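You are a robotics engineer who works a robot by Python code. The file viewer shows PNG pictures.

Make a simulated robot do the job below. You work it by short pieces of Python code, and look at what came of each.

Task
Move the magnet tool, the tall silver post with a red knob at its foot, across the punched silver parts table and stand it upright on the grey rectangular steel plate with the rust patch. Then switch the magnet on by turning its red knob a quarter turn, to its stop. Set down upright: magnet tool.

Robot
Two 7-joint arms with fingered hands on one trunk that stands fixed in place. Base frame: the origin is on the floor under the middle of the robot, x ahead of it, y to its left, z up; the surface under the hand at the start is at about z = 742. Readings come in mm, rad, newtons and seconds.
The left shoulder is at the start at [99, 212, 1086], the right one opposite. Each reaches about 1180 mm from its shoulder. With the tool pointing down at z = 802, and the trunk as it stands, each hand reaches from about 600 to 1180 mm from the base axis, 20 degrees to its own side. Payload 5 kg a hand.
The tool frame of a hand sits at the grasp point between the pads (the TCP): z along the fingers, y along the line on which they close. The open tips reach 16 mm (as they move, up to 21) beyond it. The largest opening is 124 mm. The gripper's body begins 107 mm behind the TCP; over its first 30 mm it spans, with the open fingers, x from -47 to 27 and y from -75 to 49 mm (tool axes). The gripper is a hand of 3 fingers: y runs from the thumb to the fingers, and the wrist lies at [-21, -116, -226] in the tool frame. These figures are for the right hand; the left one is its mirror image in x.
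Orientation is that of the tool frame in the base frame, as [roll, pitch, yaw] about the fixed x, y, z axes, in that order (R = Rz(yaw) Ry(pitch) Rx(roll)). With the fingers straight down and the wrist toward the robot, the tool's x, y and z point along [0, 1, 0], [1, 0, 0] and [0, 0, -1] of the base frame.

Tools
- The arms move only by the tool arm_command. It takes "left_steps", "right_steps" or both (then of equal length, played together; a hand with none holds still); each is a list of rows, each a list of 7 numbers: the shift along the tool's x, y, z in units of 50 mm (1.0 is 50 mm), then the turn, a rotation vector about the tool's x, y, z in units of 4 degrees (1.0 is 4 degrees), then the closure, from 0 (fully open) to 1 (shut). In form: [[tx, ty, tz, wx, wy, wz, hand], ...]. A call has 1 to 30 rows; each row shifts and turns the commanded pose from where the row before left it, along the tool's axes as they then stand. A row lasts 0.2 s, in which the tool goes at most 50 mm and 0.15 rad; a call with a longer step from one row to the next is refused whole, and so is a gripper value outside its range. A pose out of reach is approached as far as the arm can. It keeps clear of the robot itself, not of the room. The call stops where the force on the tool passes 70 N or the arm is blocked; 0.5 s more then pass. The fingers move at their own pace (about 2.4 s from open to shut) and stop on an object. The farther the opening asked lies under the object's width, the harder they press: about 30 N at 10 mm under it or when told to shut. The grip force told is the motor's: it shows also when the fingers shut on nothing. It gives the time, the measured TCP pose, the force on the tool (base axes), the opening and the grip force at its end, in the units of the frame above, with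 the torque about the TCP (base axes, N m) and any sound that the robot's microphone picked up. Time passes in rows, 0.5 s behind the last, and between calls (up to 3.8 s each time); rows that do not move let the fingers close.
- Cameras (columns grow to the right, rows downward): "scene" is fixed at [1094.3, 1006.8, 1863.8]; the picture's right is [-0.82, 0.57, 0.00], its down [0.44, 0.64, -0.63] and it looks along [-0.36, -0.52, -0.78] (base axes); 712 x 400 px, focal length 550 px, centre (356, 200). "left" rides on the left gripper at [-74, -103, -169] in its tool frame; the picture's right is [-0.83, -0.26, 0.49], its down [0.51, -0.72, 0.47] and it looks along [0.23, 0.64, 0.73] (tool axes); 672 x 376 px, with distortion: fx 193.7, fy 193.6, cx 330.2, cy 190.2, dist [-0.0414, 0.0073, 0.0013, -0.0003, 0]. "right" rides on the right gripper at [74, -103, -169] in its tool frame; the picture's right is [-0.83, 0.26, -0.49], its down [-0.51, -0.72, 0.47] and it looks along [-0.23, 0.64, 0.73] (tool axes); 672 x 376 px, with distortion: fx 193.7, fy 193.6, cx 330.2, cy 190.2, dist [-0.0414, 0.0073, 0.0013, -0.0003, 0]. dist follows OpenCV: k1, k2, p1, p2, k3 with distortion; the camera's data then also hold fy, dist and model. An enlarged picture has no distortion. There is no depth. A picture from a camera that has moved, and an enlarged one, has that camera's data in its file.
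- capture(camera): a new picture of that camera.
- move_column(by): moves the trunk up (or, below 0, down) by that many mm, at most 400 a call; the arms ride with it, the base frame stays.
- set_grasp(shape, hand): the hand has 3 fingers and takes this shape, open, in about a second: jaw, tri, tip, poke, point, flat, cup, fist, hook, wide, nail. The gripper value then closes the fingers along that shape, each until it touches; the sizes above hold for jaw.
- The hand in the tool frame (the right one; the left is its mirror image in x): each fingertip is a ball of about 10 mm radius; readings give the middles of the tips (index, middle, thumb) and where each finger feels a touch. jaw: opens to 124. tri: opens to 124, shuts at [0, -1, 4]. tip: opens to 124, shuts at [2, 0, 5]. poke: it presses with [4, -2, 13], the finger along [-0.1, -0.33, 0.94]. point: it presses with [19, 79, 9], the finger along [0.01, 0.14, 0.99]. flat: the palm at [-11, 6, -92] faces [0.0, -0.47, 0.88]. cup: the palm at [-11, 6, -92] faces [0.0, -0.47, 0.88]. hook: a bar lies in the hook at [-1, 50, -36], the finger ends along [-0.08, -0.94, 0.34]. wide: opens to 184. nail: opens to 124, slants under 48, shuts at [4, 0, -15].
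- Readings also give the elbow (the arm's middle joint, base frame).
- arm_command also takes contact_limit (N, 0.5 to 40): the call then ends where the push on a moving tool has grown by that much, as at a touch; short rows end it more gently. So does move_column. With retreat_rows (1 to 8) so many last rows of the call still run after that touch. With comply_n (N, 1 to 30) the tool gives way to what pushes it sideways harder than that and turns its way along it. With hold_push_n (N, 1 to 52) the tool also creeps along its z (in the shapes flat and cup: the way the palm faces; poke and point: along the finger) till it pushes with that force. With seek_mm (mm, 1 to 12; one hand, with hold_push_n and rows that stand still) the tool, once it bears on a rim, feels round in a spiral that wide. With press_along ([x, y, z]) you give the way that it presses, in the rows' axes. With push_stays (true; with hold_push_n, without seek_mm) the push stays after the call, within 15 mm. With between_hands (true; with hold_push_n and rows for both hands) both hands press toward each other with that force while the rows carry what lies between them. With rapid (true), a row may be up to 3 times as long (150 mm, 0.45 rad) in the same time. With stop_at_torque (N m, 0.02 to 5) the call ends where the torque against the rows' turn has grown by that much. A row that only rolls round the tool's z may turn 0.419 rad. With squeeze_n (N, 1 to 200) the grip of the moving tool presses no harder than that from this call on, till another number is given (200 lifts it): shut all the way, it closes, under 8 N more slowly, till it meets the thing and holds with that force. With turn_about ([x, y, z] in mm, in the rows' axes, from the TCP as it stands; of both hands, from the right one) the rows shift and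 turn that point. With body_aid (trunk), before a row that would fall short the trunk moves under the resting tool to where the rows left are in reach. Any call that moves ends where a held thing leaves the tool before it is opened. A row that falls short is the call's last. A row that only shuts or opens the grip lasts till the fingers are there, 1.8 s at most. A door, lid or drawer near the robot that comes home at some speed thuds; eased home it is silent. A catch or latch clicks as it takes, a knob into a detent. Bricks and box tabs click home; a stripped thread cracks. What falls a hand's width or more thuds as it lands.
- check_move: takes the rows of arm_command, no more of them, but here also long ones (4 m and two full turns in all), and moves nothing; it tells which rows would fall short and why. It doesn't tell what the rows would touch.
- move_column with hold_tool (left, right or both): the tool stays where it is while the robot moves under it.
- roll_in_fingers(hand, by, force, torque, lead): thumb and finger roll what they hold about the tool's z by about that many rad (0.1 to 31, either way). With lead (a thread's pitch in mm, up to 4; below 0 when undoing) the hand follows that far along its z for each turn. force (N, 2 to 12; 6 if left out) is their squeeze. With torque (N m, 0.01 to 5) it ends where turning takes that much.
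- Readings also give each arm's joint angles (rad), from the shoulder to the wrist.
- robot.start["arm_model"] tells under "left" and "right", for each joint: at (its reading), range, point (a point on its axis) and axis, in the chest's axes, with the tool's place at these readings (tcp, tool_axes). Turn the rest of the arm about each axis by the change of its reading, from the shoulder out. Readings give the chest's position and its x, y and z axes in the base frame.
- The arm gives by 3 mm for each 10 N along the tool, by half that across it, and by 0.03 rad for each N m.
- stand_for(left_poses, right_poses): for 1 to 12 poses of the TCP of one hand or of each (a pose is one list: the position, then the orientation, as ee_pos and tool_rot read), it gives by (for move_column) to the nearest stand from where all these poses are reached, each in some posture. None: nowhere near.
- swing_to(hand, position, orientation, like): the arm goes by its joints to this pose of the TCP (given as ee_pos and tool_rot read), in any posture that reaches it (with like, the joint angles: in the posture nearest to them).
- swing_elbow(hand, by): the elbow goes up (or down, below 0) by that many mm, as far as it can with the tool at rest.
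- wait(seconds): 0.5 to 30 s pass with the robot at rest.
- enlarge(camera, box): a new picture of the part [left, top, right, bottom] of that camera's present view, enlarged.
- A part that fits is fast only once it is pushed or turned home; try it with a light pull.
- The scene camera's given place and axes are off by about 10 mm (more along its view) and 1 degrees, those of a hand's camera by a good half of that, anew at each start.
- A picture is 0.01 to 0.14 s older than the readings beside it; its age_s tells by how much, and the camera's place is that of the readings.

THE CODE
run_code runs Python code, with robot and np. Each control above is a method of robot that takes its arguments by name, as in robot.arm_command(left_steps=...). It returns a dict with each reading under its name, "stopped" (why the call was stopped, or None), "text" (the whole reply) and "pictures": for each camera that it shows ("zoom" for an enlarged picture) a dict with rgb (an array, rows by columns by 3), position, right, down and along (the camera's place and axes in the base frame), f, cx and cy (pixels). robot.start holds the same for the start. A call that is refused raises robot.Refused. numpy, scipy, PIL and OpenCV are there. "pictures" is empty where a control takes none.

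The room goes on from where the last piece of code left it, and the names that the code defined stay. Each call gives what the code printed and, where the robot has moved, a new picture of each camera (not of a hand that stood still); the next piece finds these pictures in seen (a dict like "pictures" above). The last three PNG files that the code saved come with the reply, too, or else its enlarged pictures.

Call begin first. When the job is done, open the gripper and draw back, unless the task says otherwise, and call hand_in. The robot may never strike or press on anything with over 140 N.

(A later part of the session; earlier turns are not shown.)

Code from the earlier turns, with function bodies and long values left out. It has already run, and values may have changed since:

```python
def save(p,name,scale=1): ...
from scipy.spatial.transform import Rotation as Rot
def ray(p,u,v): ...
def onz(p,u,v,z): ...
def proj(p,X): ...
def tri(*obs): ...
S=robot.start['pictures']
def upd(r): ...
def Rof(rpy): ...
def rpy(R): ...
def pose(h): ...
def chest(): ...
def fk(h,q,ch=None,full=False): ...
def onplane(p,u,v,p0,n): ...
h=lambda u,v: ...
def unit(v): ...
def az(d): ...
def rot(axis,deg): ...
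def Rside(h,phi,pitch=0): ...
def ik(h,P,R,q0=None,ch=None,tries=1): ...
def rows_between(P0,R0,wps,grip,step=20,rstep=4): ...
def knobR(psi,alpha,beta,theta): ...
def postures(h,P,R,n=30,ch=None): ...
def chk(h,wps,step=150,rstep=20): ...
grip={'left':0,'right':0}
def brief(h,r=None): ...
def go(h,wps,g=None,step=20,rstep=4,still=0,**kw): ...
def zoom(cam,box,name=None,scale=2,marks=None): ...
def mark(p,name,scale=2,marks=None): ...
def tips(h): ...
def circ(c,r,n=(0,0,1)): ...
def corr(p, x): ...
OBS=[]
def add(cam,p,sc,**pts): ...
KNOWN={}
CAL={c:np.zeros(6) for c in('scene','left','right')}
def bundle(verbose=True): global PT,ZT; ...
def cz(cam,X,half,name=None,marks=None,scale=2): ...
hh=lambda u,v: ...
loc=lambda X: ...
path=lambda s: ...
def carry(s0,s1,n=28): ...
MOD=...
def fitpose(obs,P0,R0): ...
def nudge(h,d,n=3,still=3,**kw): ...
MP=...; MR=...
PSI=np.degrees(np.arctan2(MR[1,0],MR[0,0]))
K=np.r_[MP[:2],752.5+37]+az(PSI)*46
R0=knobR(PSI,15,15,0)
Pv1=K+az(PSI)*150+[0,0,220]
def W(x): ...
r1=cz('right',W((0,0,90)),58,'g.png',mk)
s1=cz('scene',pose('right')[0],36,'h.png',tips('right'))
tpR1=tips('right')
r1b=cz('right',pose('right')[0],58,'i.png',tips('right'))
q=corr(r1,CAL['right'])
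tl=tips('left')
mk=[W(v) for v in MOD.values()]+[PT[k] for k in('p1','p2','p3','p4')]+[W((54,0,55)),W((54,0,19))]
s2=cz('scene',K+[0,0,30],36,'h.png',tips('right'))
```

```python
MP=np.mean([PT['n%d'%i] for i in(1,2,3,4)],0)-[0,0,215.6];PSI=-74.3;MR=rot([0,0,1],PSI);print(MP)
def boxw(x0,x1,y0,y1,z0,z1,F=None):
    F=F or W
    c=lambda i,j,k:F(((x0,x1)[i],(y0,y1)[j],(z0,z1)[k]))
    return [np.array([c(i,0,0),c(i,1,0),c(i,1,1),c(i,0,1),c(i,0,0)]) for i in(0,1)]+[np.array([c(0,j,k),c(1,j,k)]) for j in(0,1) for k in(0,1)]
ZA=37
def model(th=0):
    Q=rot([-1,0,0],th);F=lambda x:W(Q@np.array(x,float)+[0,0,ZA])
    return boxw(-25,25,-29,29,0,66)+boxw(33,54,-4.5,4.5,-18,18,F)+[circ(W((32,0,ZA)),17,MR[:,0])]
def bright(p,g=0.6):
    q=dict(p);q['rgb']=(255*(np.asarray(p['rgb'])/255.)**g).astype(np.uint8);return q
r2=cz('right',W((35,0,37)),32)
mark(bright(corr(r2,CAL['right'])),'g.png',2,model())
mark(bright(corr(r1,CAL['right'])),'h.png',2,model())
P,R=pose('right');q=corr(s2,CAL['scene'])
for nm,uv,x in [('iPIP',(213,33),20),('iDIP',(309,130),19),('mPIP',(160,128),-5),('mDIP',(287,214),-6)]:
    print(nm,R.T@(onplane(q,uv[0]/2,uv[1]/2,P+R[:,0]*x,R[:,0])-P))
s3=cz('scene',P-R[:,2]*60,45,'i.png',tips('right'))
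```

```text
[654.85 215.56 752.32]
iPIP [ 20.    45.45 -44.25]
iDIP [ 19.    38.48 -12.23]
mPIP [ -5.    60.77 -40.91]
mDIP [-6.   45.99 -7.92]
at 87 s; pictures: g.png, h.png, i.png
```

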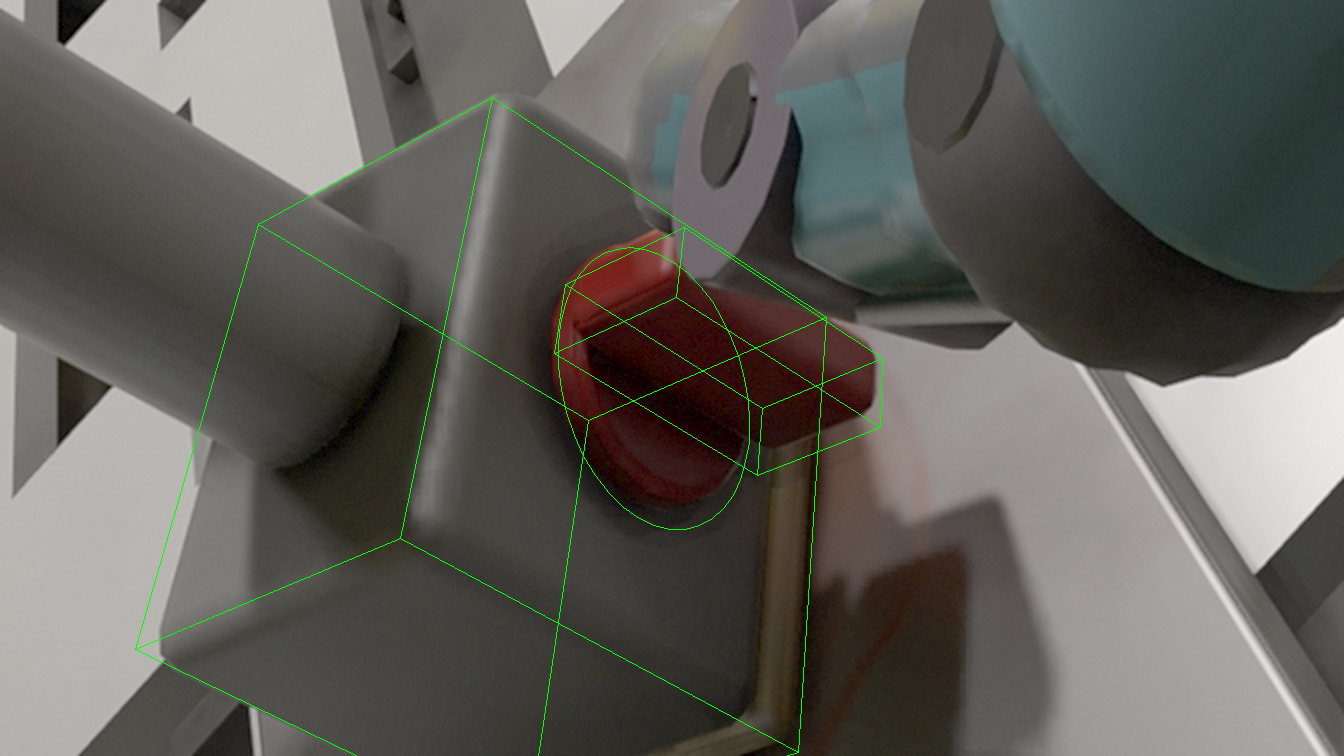

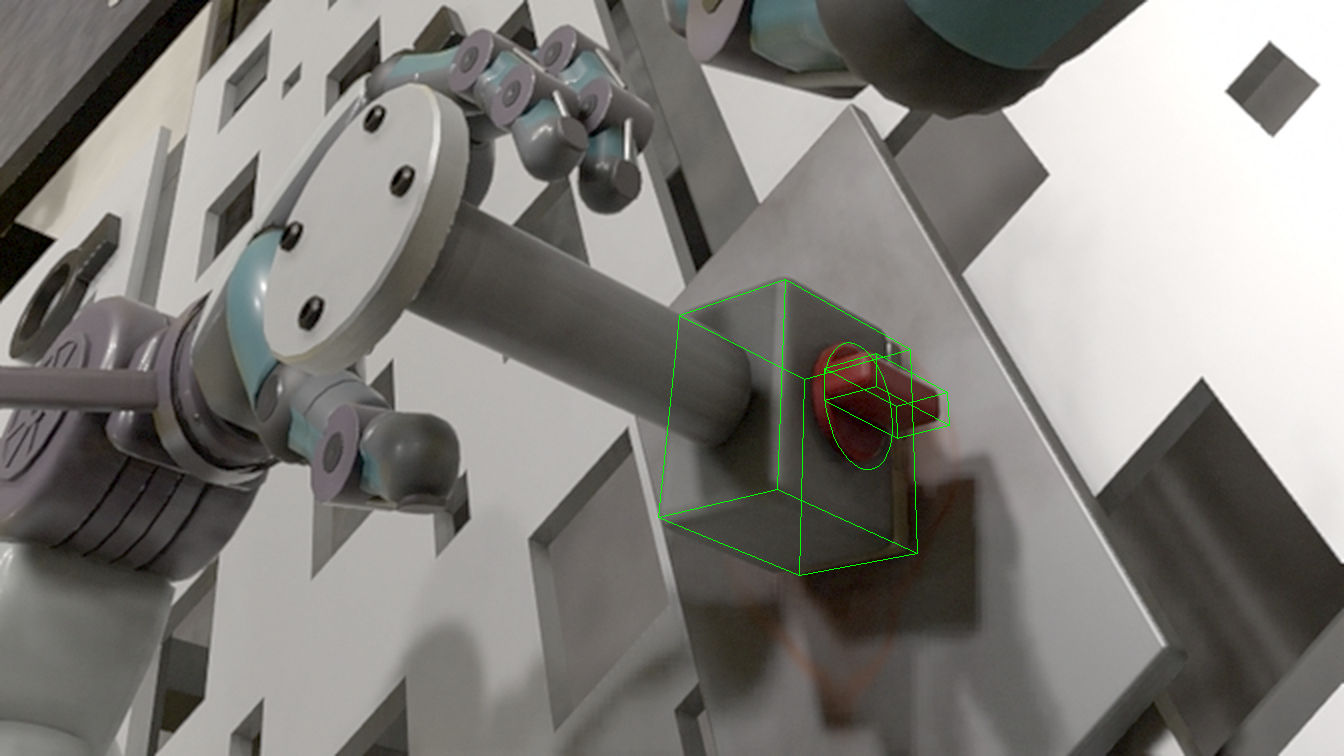

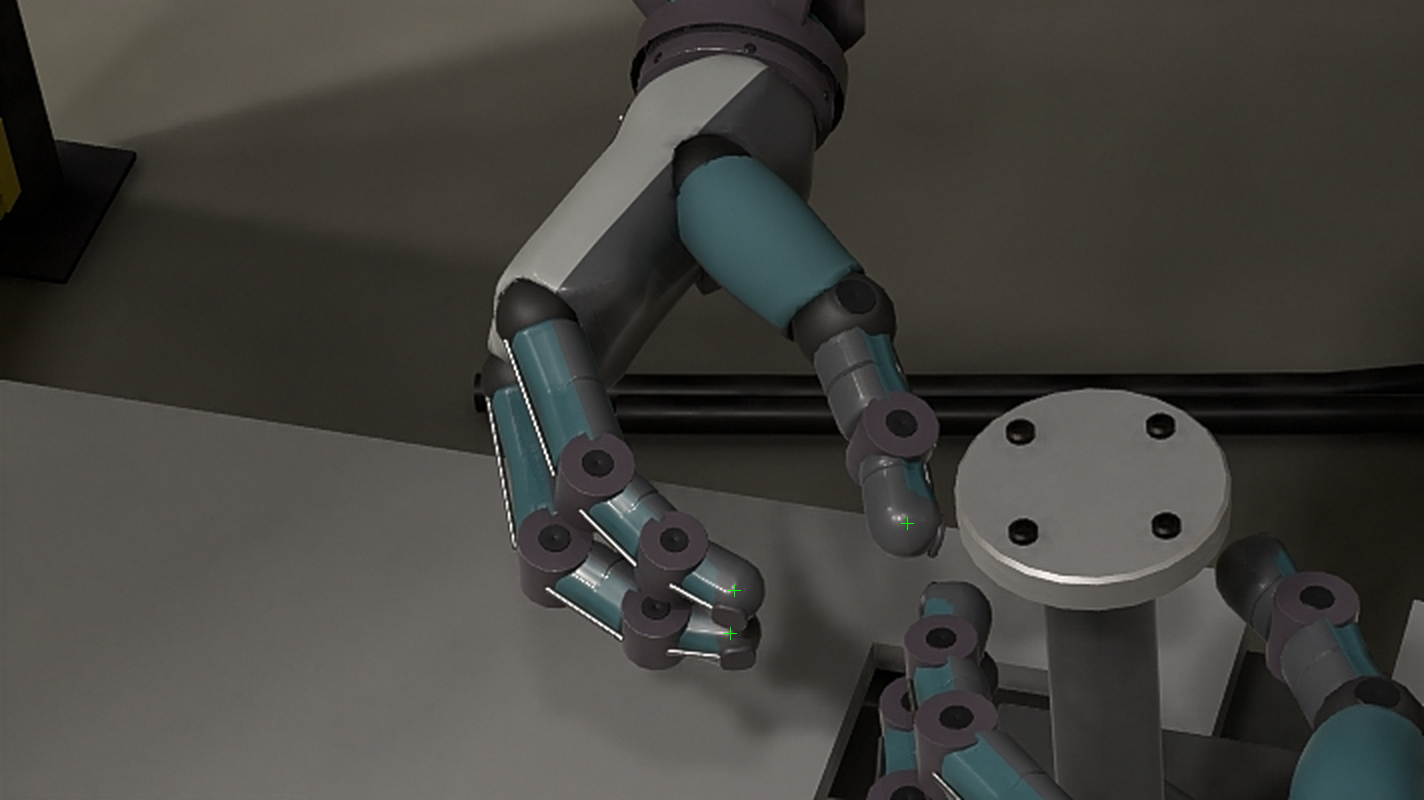

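```python
r=upd(robot.set_grasp(shape='tip',hand='right'));print(r['right_fingertips'],r['right_opening'])
for g in (0.75,0.92):
    grip['right']=g
    r=upd(robot.arm_command(right_steps=[[0,0,0,0,0,0,g]]*3));print(g,r['right_fingertips'],r['right_opening'])
P,R=pose('right')
s3=cz('scene',P-R[:,2]*40,36,'i.png',tips('right'))
r3=cz('right',P,58,'g.png',tips('right'))
```

```text
[[0.0, 70.7, 3.2], [-12.8, -4.5, -54.0], [0.6, -71.0, 2.5]] 111.3
0.75 [[1.3, 25.9, 5.2], [-13.0, -3.8, -57.1], [0.1, -25.9, 4.3]] 29.2
0.92 [[3.2, 14.2, 4.8], [-13.0, -3.8, -57.1], [-1.1, -15.7, 4.2]] 8.9
at 92 s; pictures: scene, right, i.png, g.png
```

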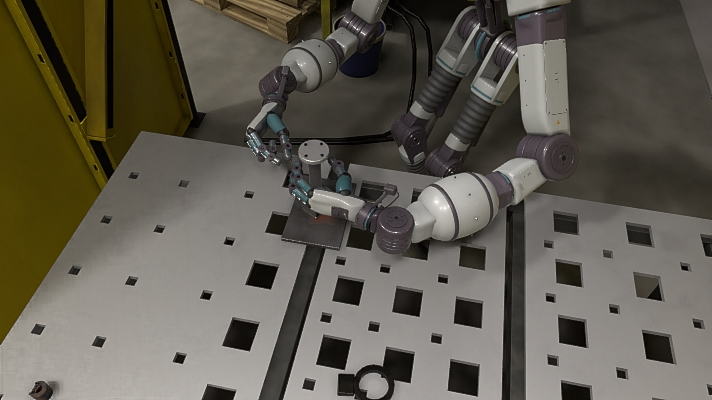

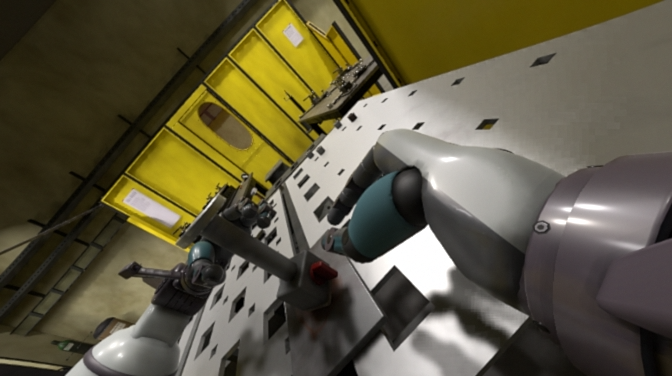

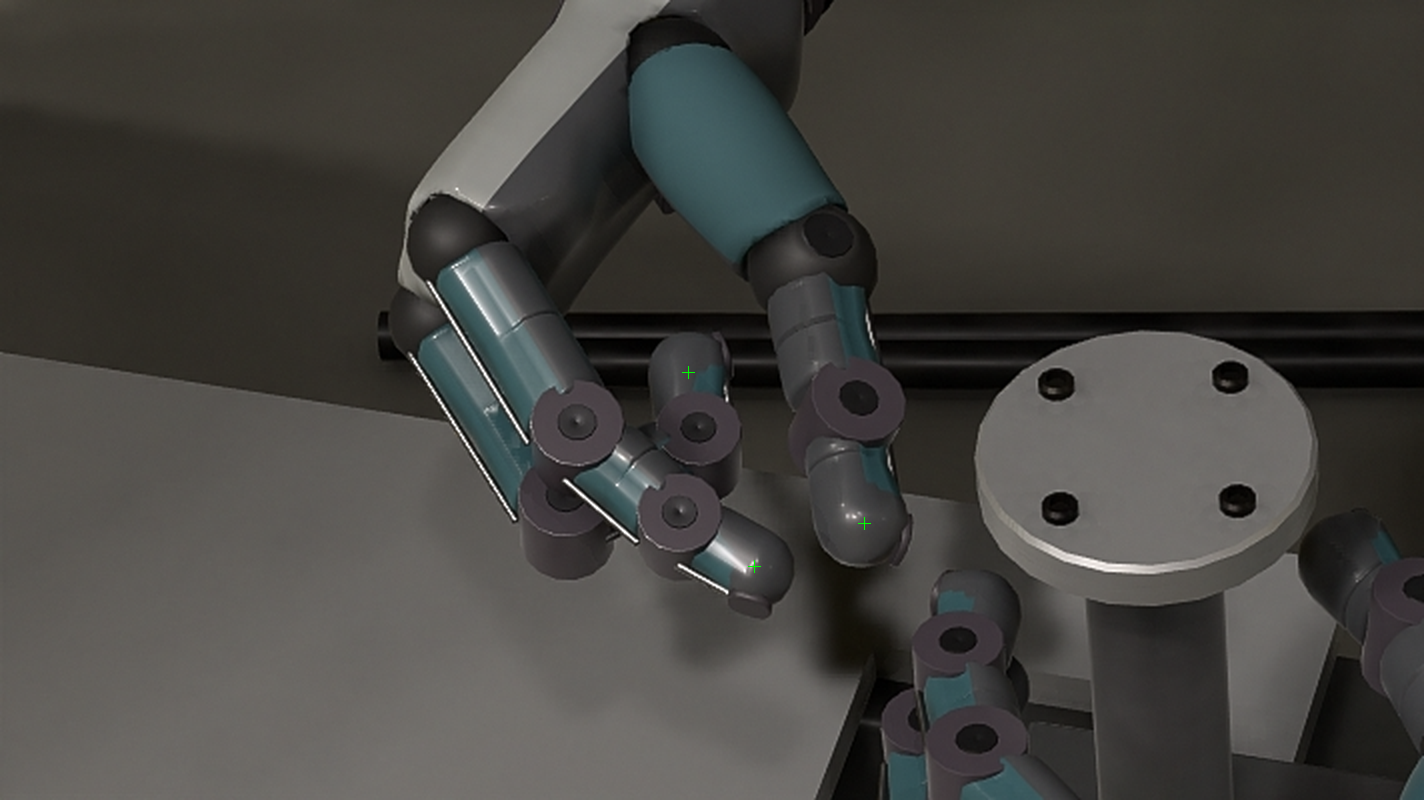

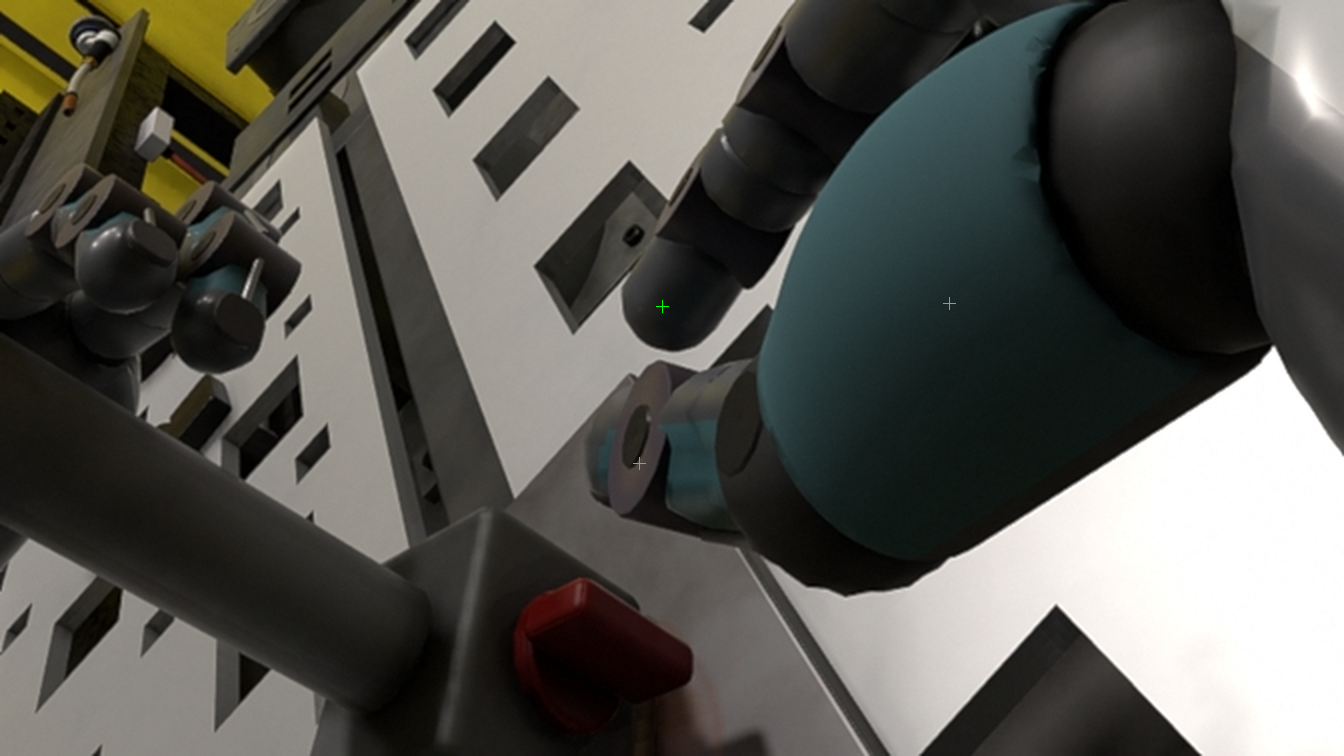

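```python
q=corr(s3,CAL['scene'])
for nm,uv,x in [('iPIP',(576,423),17),('iDIP',(679,511),14),('mPIP',(564,498),-4),('iMCP',(452,238),10),('mMCP',(425,318),-16)]:
    print(nm,R.T@(onplane(q,uv[0]/2,uv[1]/2,P+R[:,0]*x,R[:,0])-P))
Li=lambda X:MR.T@(X-MP)
a2=corr(r2,CAL['right']);a3=corr(r3,CAL['right']);a1=corr(r1,CAL['right'])
for nm,o in [('root top',[(a2,574,328),(a3,526,637),(a1,826,388)]),('root bot',[(a2,770,451),(a3,637,703),(a1,898,430)]),('tip bot',[(a2,874,413),(a3,690,678),(a1,937,418)])]:
    X,e=tri(*[(p,u/2,v/2) for p,u,v in o]);print(nm,Li(X),e,[Li(onplane(p,u/2,v/2,W((0,-3.5,0)),MR[:,1])) for p,u,v in o])
SPH=[((3,14.2,4.8),10),((5,25,-12),13),((7,36,-43),15),((10,42,-90),14),((-15,38,-36),16),((-16,42,-92),14),((-25,10,-105),14),((-15,-45,-140),30),((-21,-84,-182),45),((-21,-116,-226),62),((-1,-15.7,4.2),10),((0,-25,-22),16),((0,-40,-52),16),((74,-103,-169),25)]
pc=np.mean([PT['p1'],PT['p3']],0);e1=unit((PT['p4']-PT['p1'])*[1,1,0]);e2=np.cross([0,0,1],e1)
def clear(P,R):
    out=[]
    for c,rr in SPH:
        X=P+R@np.array(c,float);d=X-pc
        dh=np.hypot(max(abs(d@e1)-110,0),max(abs(d@e2)-75,0))
        out.append(min(np.hypot(dh,max(X[2]-752.5,0))-rr,X[2]-740.5-rr))
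    return np.array(out)
def pinch(al,be,th,up=0,out=45,side=0):
    R0=knobR(PSI,al,be,0);Q=rot(az(PSI+180),th);A=W((out,side,ZA))
    return A+Q@(np.array([0,0,up])-R0@np.array([1,-0.7,4.5])),Q@R0
for al,be in [(15,15),(25,12),(35,10),(25,20),(45,10)]:
    print(al,be,[(th,round(clear(*pinch(al,be,th)).min(),1),int(clear(*pinch(al,be,th)).argmin())) for th in(-30,-15,0,30,45,60,75,90,105)])
```

```text
iPIP [ 17.    35.93 -40.56]
iDIP [ 14.    25.68 -10.68]
mPIP [ -4.    41.64 -35.27]
iMCP [  10.     34.65 -102.17]
mMCP [ -16.     42.85 -100.41]
root top [31.46  0.71 51.72] [0.3, 0.3, 0.6] [array([37.73, -3.5 , 56.38]), array([37.85, -3.5 , 56.73]), array([38.21, -3.5 , 60.2 ])]
root bot [34.76 -1.85 19.19] [0.3, 1.0, 1.2] [array([37.32, -3.5 , 21.29]), array([38.6 , -3.5 , 22.05]), array([35.74, -3.5 , 22.04])]
tip bot [50.16 -0.56 17.71] [1.1, 1.3, 1.8] [array([54.4 , -3.5 , 20.64]), array([55.87, -3.5 , 23.24]), array([52.48, -3.5 , 23.51])]
15 15 [(-30, np.float64(-65.2), 9), (-15, np.float64(-20.2), 9), (0, np.float64(25.0), 10), (30, np.float64(15.4), 4), (45, np.float64(10.8), 4), (60, np.float64(7.7), 4), (75, np.float64(5.7), 1), (90, np.float64(2.9), 1), (105, np.float64(1.5), 1)]
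25 12 [(-30, np.float64(-25.2), 9), (-15, np.float64(20.7), 9), (0, np.float64(25.1), 10), (30, np.float64(20.7), 4), (45, np.float64(14.3), 4), (60, np.float64(9.2), 4), (75, np.float64(4.9), 1), (90, np.float64(1.4), 1), (105, np.float64(-1.5), 3)]
35 10 [(-30, np.float64(11.4), 9), (-15, np.float64(21.5), 10), (0, np.float64(25.4), 10), (30, np.float64(20.6), 0), (45, np.float64(16.3), 1), (60, np.float64(10.0), 1), (75, np.float64(4.6), 1), (90, np.float64(0.5), 1), (105, np.float64(-9.6), 3)]
25 20 [(-30, np.float64(-37.6), 9), (-15, np.float64(14.3), 9), (0, np.float64(25.1), 10), (30, np.float64(21.1), 0), (45, np.float64(17.7), 1), (60, np.float64(12.3), 1), (75, np.float64(7.6), 1), (90, np.float64(4.2), 1), (105, np.float64(2.1), 1)]
45 10 [(-30, np.float64(18.3), 10), (-15, np.float64(21.8), 10), (0, np.float64(25.6), 10), (30, np.float64(20.4), 0), (45, np.float64(17.1), 0), (60, np.float64(10.5), 1), (75, np.float64(4.6), 1), (90, np.float64(0.0), 1), (105, np.float64(-14.6), 3)]
at 92 s; pictures: none, as the robot has not moved
```

```python
AL,BE=28,11
Pg,Rg=pinch(AL,BE,0,out=46,side=1.5)
r=go('right',[(Pg-Rg[:,2]*70+[0,0,10],Rg),(Pg-Rg[:,2]*28,Rg)],g=0.77,step=5,rstep=2,contact_limit=5)
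print([Li(t) for t in tips('right')])
r4=cz('right',W((45,0,37)),40);mark(bright(corr(r4,CAL['right'])),'g.png',2,model()+tips('right'))
s4=cz('scene',W((45,0,60)),36,'h.png',model()+tips('right'))
```

```text
right t 95.8 stop None P [673.2 142.2 804.1] z [-0.07  0.88 -0.47] y [1.   0.08 0.  ] 
   F [-0.2, -0.4, -0.2] T [0.0, -0.02, -0.06] open 27.4 gf 0.1 
   q [0.641, 0.237, -0.553, 1.698, 0.883, -0.686, 0.67] elbow [198.3, -305.6, 837.2] chest [41.7, 0.4, 1293.1]
    ["right joints allow a turn about the tool's z of: [2.618, -0.349]"]
[array([75.01, 22.77, 51.34]), array([130.35, -16.62,  67.15]), array([ 67.87, -25.64,  49.32])]
at 96 s; pictures: scene, right, g.png, h.png
```

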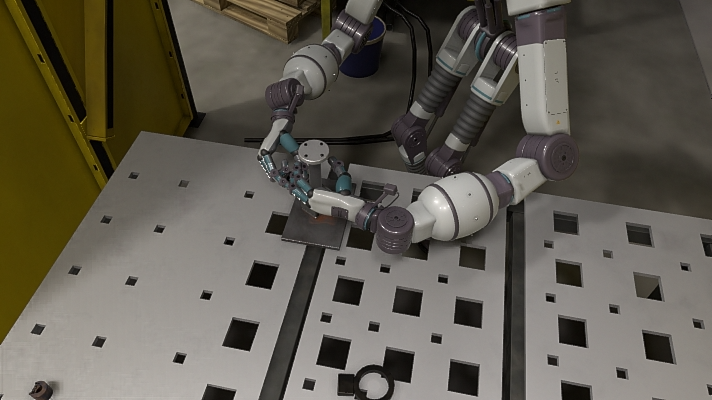

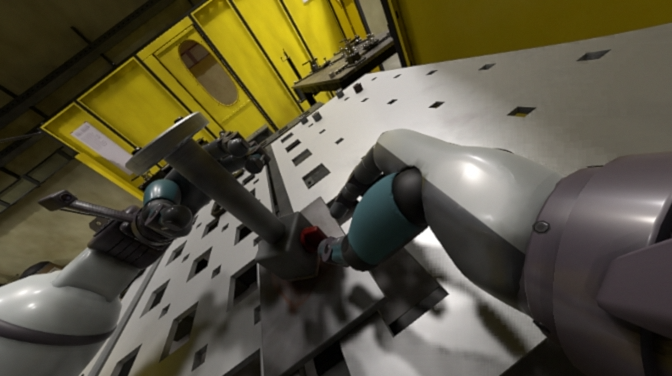

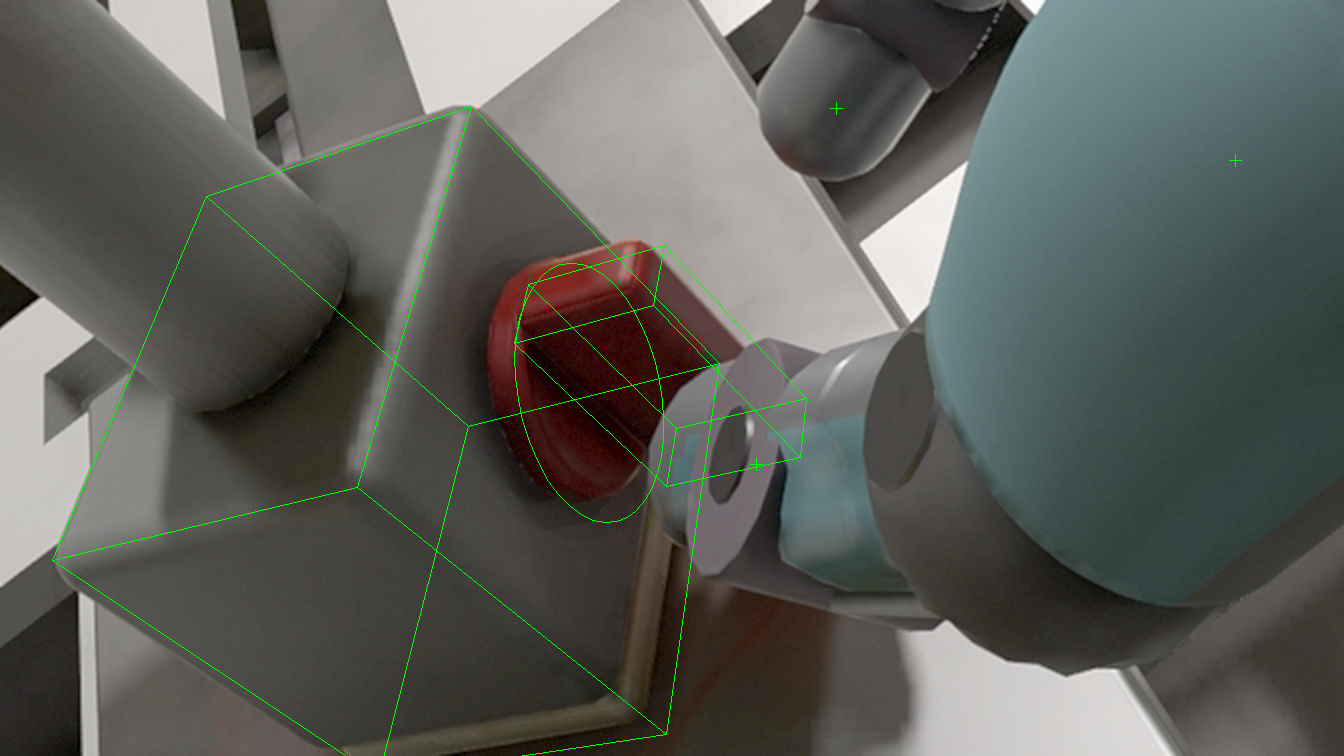

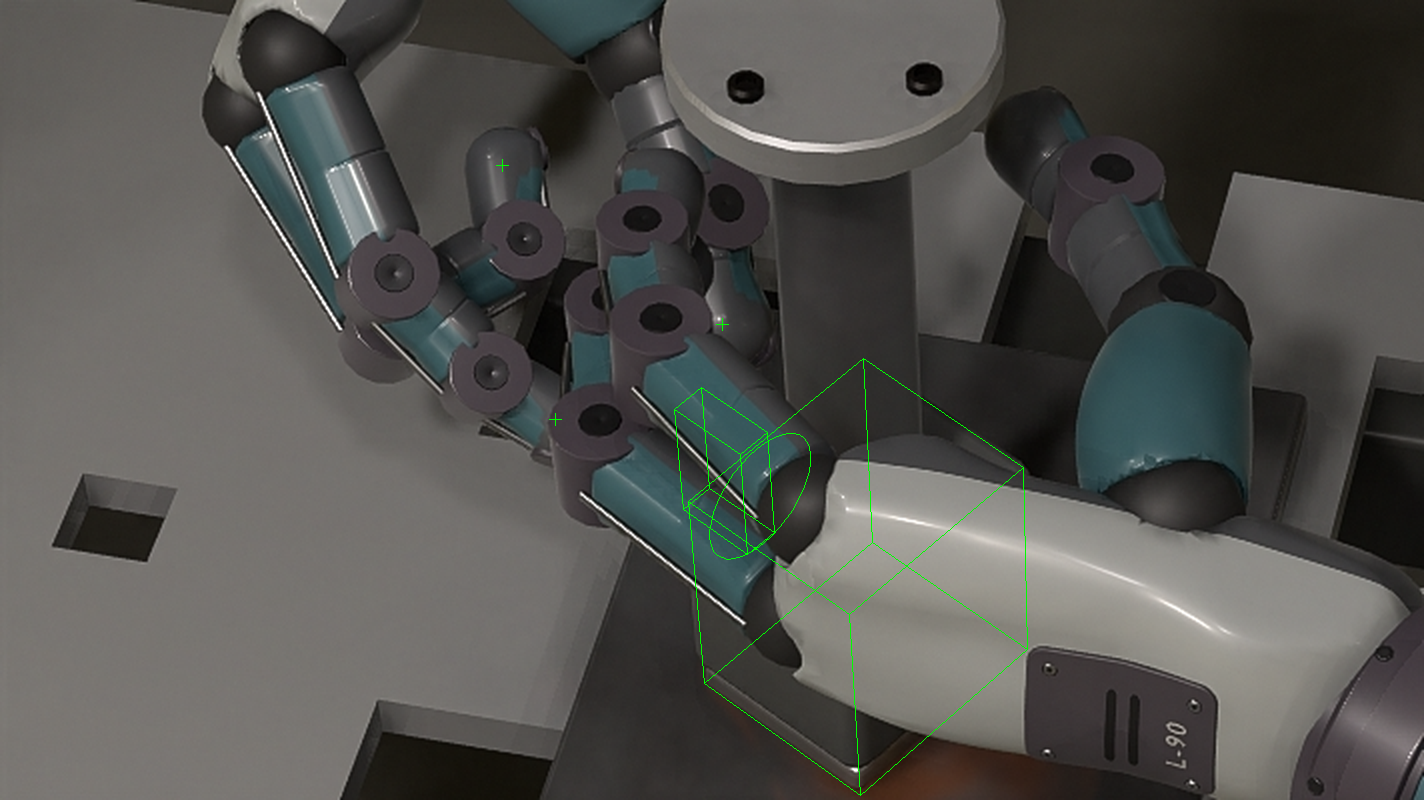

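```python
ZA=38
Pg,Rg=pinch(AL,BE,0,out=45.5,side=1.0)
r=go('right',[(Pg,Rg)],step=2.5,contact_limit=3,still=2)
print([Li(t) for t in tips('right')],r.get('right_touch'))
if not r['stopped']:
    grip['right']=1
    r=upd(robot.arm_command(right_steps=[[0,0,0,0,0,0,g] for g in (0.83,0.88,1,1,1,1)],squeeze_n=8));brief('right',r)
    P,R=pose('right');print(r['right_mean force'],[Li(t) for t in tips('right')],[Li(P+R@np.array(t)) for t in r.get('right_touch',[]) if t is not None and len(t)==3],r.get('right_touch'))
r4=cz('right',W((45,0,37)),40);mark(bright(corr(r4,CAL['right'])),'g.png',2,model()+tips('right'))
```

```text
right t 98.8 stop None P [670.  169.3 791. ] z [-0.07  0.88 -0.47] y [ 1.    0.08 -0.  ] 
   F [0.2, 0.2, -0.3] T [0.0, 0.0, 0.02] open 27.4 gf 0.0 
   q [0.66, 0.232, -0.621, 1.667, 0.834, -0.63, 0.733] elbow [210.2, -299.8, 836.5] chest [41.8, 0.4, 1292.9]
    ["right joints allow a turn about the tool's z of: [2.618, -0.175]"]
[array([48.21, 27.02, 38.1 ]), array([103.32, -12.62,  54.08]), array([ 40.77, -21.36,  36.36])] None
right t 100.8 stop None P [668.1 168.2 791.1] z [-0.07  0.88 -0.47] y [ 1.    0.08 -0.  ] 
   F [-2.2, -2.0, 0.8] T [-0.03, 0.04, 0.09] open 13.5 gf 7.9 
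   q [0.66, 0.234, -0.621, 1.669, 0.836, -0.63, 0.733] elbow [210.2, -303.2, 837.0] chest [41.5, 0.1, 1292.9]
    ["right joints allow a turn about the tool's z of: [2.618, -0.175]"]
[-1.59, -0.91, 0.07] [array([46.56, 12.27, 39.3 ]), array([115.6 , -15.9 ,  60.65]), array([ 44.36, -13.69,  37.  ])] [array([46.76,  4.49, 39.76]), array([ 36.02, -10.63,  37.08])] [[2.4, 4.0, 2.4], None, [3.6, -12.9, 10.4]]
at 101 s; pictures: scene, right, g.png
```

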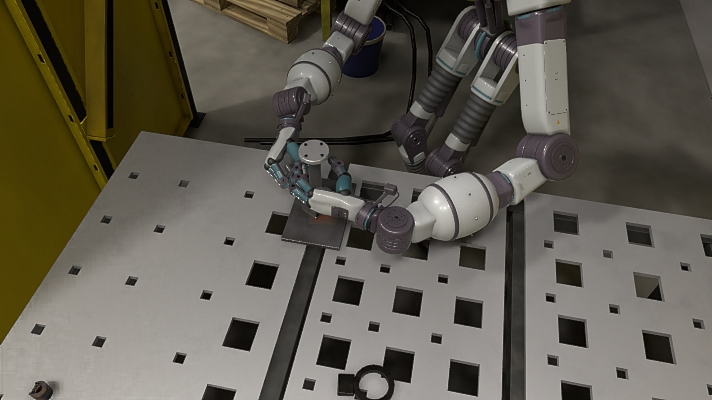

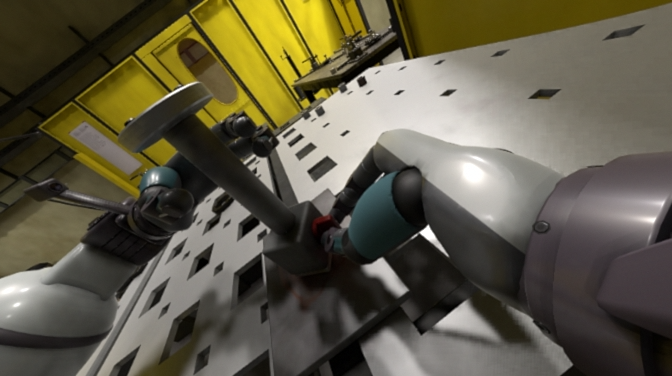

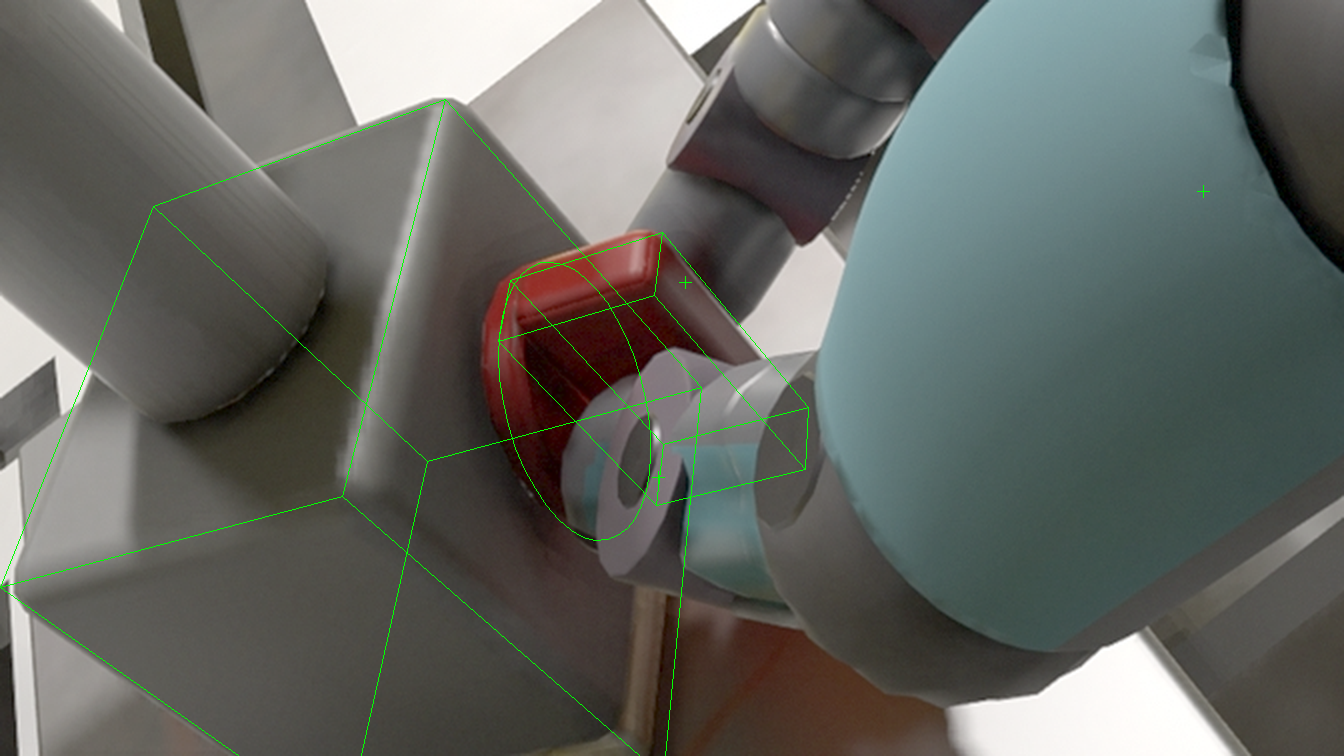

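```python
def rep(r):
    P,R=pose('right');tt=r.get('right_touch') or []
    print(' meanF',r.get('right_mean force'),'T',r['right_torque'],'T about axis(CW+)',round(float(np.array(r['right_torque'])@az(PSI+180)),3),'\n tips',[Li(t).round(1) for t in tips('right')][::2],'touch',[None if t is None else Li(P+R@np.array(t)).round(1) for t in tt])
grip['right']=0.84
r=upd(robot.arm_command(right_steps=[[0,0,0,0,0,0,0.84]]*2))
r=nudge('right',az(PSI)*2.5-az(PSI+90)*1.0,still=1);rep(r)
grip['right']=1
r=upd(robot.arm_command(right_steps=[[0,0,0,0,0,0,g] for g in (0.88,1,1,1,1,1)],squeeze_n=18));brief('right',r);rep(r)
r4=cz('right',W((45,0,37)),40);mark(bright(corr(r4,CAL['right'])),'g.png',2,model()+tips('right'))
```

```text
meanF None T [0.02, -0.05, 0.02] T about axis(CW+) -0.054 
 tips [array([51.4, 20. , 38. ]), array([ 45.9, -17.8,  37.5])] touch []
right t 104.8 stop None P [669.2 165.5 791.2] z [-0.07  0.88 -0.47] y [ 1.    0.08 -0.  ] 
   F [-1.0, 0.0, 0.5] T [-0.04, 0.03, 0.12] open 12.3 gf 18.3 
   q [0.66, 0.239, -0.621, 1.67, 0.843, -0.632, 0.73] elbow [209.1, -305.4, 839.5] chest [42.0, 0.3, 1292.9]
    ["right joints allow a turn about the tool's z of: [2.618, -0.175]"]
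 meanF [-0.72, -0.19, 0.03] T [-0.04, 0.03, 0.12] T about axis(CW+) 0.04 
 tips [array([48.5, 13.1, 40.3]), array([ 47.3, -12.5,  37.2])] touch [array([48.8,  5.6, 40. ]), None, array([ 38. , -10.8,  36.1])]
at 105 s; pictures: scene, g.png
```

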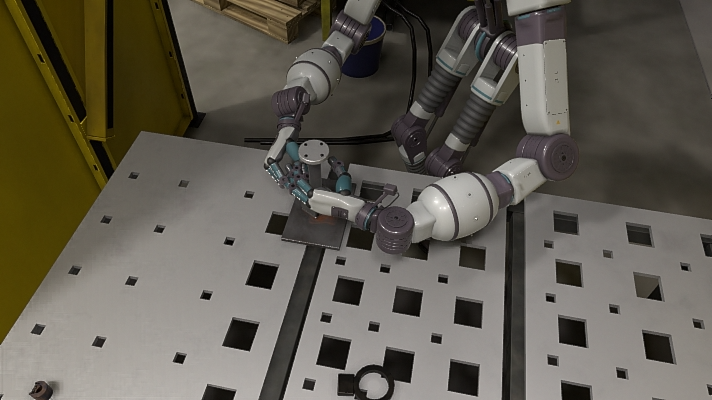

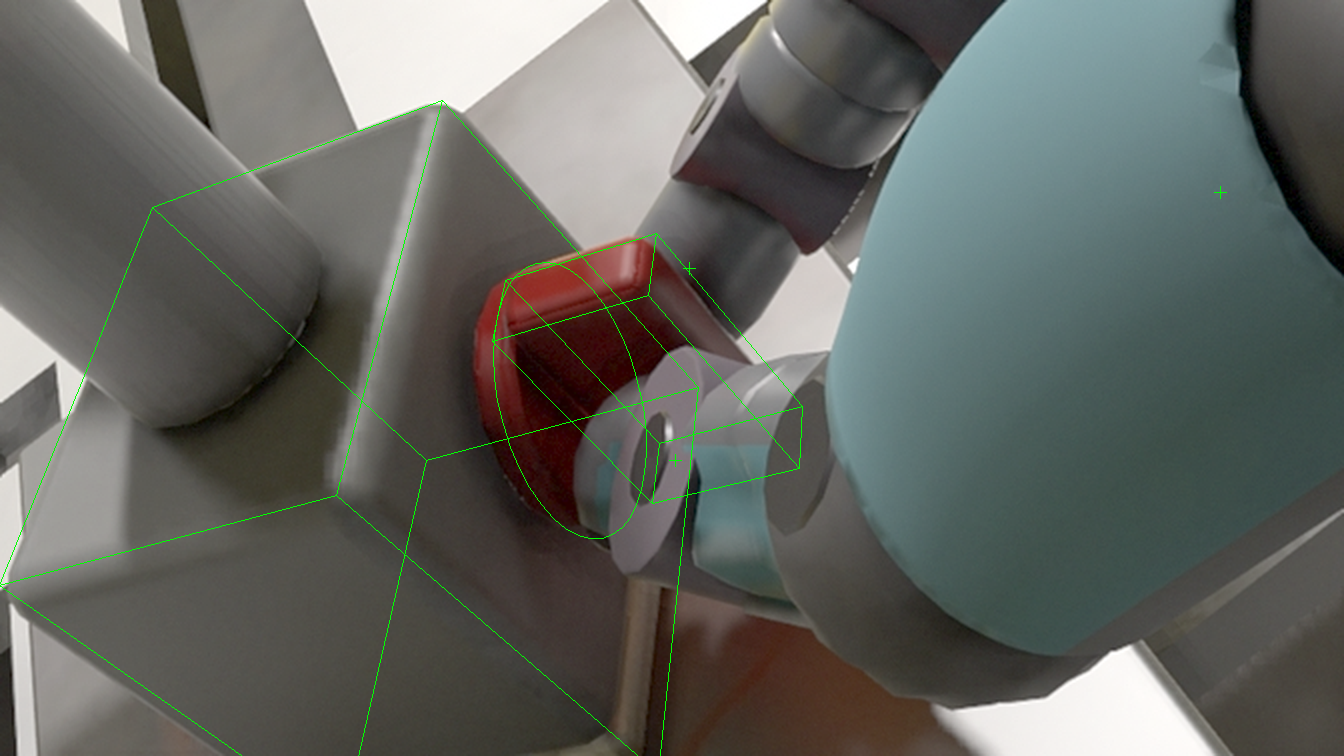

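```python
AXP=W((47,0.3,38));AX=az(PSI+180)
TH=0
def turn(deg,per=2,tq=0.3,still=3,**kw):
    P,R=pose('right');n=int(np.ceil(abs(deg)/per));w=(R.T@AX*deg/n/4).tolist()
    r=upd(robot.arm_command(right_steps=[[0,0,0]+w+[grip['right']]]*n+[[0]*6+[grip['right']]]*still,turn_about=(R.T@(AXP-P)).tolist(),stop_at_torque=tq,**kw))
    P,R=pose('right');th=np.degrees(Rot.from_matrix(R@Rg.T).as_rotvec()@AX)
    brief('right',r);rep(r);print(' hand angle',round(th,1),'clear',clear(P,R).min().round(1));return r,th
def look(th,name='g.png',half=40):
    p=cz('right',W((40,0,37)),half);mark(bright(corr(p,CAL['right'])),name,2,model(th)+tips('right'));return p
r,th=turn(16,per=1.5,tq=0.25);p=look(th)
```

```text
right t 107.7 stop None P [669.3 165.5 791.4] z [-0.2   0.84 -0.5 ] y [ 0.96  0.07 -0.27] 
   F [1.7, 1.9, 0.8] T [0.0, -0.08, -0.02] open 11.5 gf 17.6 
   q [0.719, 0.204, -0.597, 1.667, 0.78, -0.927, 0.958] elbow [233.7, -288.2, 845.1] chest [42.2, 0.6, 1292.9]
    ["right joints allow a turn about the tool's z of: [2.443, -3.316]"]
 meanF [2.4, 2.09, 0.37] T [0.0, -0.08, -0.02] T about axis(CW+) -0.077 
 tips [array([48.7, 12. , 37.1]), array([ 48.8, -12.5,  40.5])] touch [array([48.5,  6.1, 36.9]), None, array([47.9, -3.9, 40.8])]
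 hand angle 16.0 clear 25.1
at 108 s; pictures: scene, right, g.png
```

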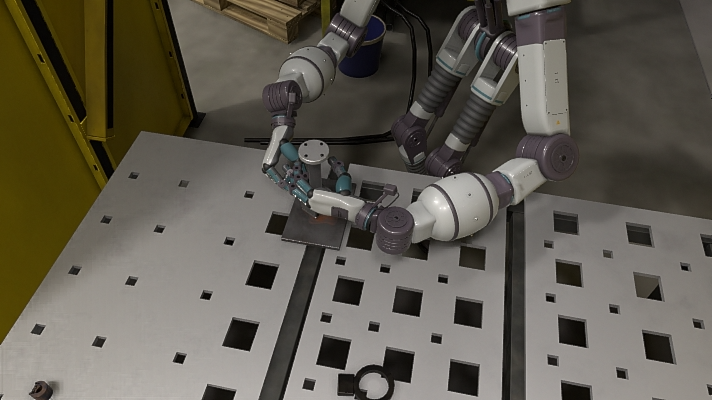

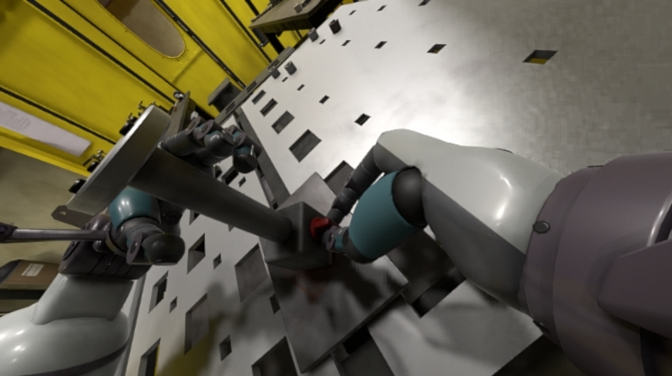

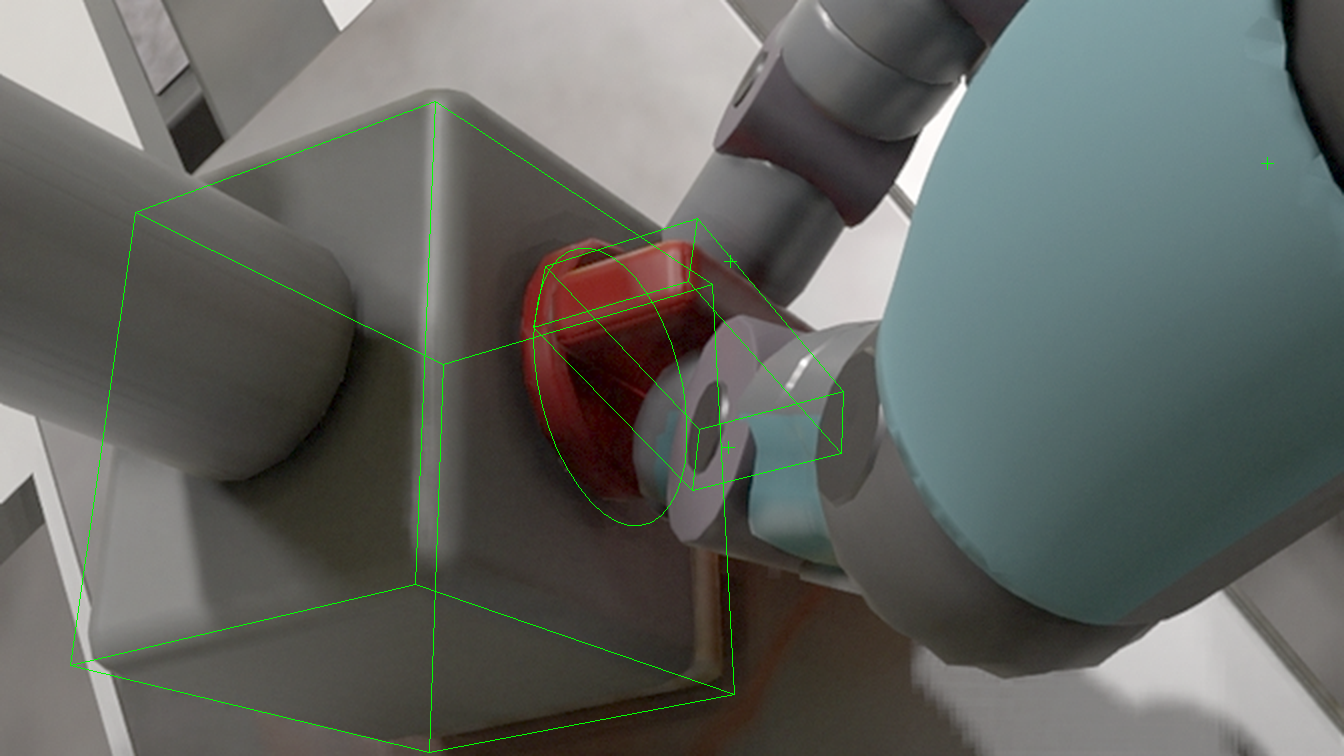

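```python
mark(bright(corr(p,CAL['right'])),'h.png',2,model(0))
r,th=turn(14,per=1.5,tq=0.22,squeeze_n=28);p=look(0)
```

```text
right t 110.4 stop None P [668.  164.4 791.5] z [-0.32  0.81 -0.49] y [ 0.87  0.05 -0.49] 
   F [-0.3, 0.7, 0.7] T [0.0, -0.04, 0.05] open 9.0 gf 27.7 
   q [0.829, 0.22, -0.656, 1.616, 0.848, -1.11, 1.138] elbow [281.3, -297.4, 867.6] chest [41.8, 0.0, 1292.1]
    ["right joints allow a turn about the tool's z of: [2.443, -3.316]"]
 meanF [-0.2, 0.76, 0.64] T [0.0, -0.04, 0.05] T about axis(CW+) -0.039 
 tips [array([50.2,  8.6, 33.9]), array([ 49.1, -12.4,  43.5])] touch [array([49.3,  4.8, 36.5]), None, array([48.3, -5.9, 41.2])]
 hand angle 29.8 clear 21.9
at 110 s; pictures: scene, right, h.png, g.png
```

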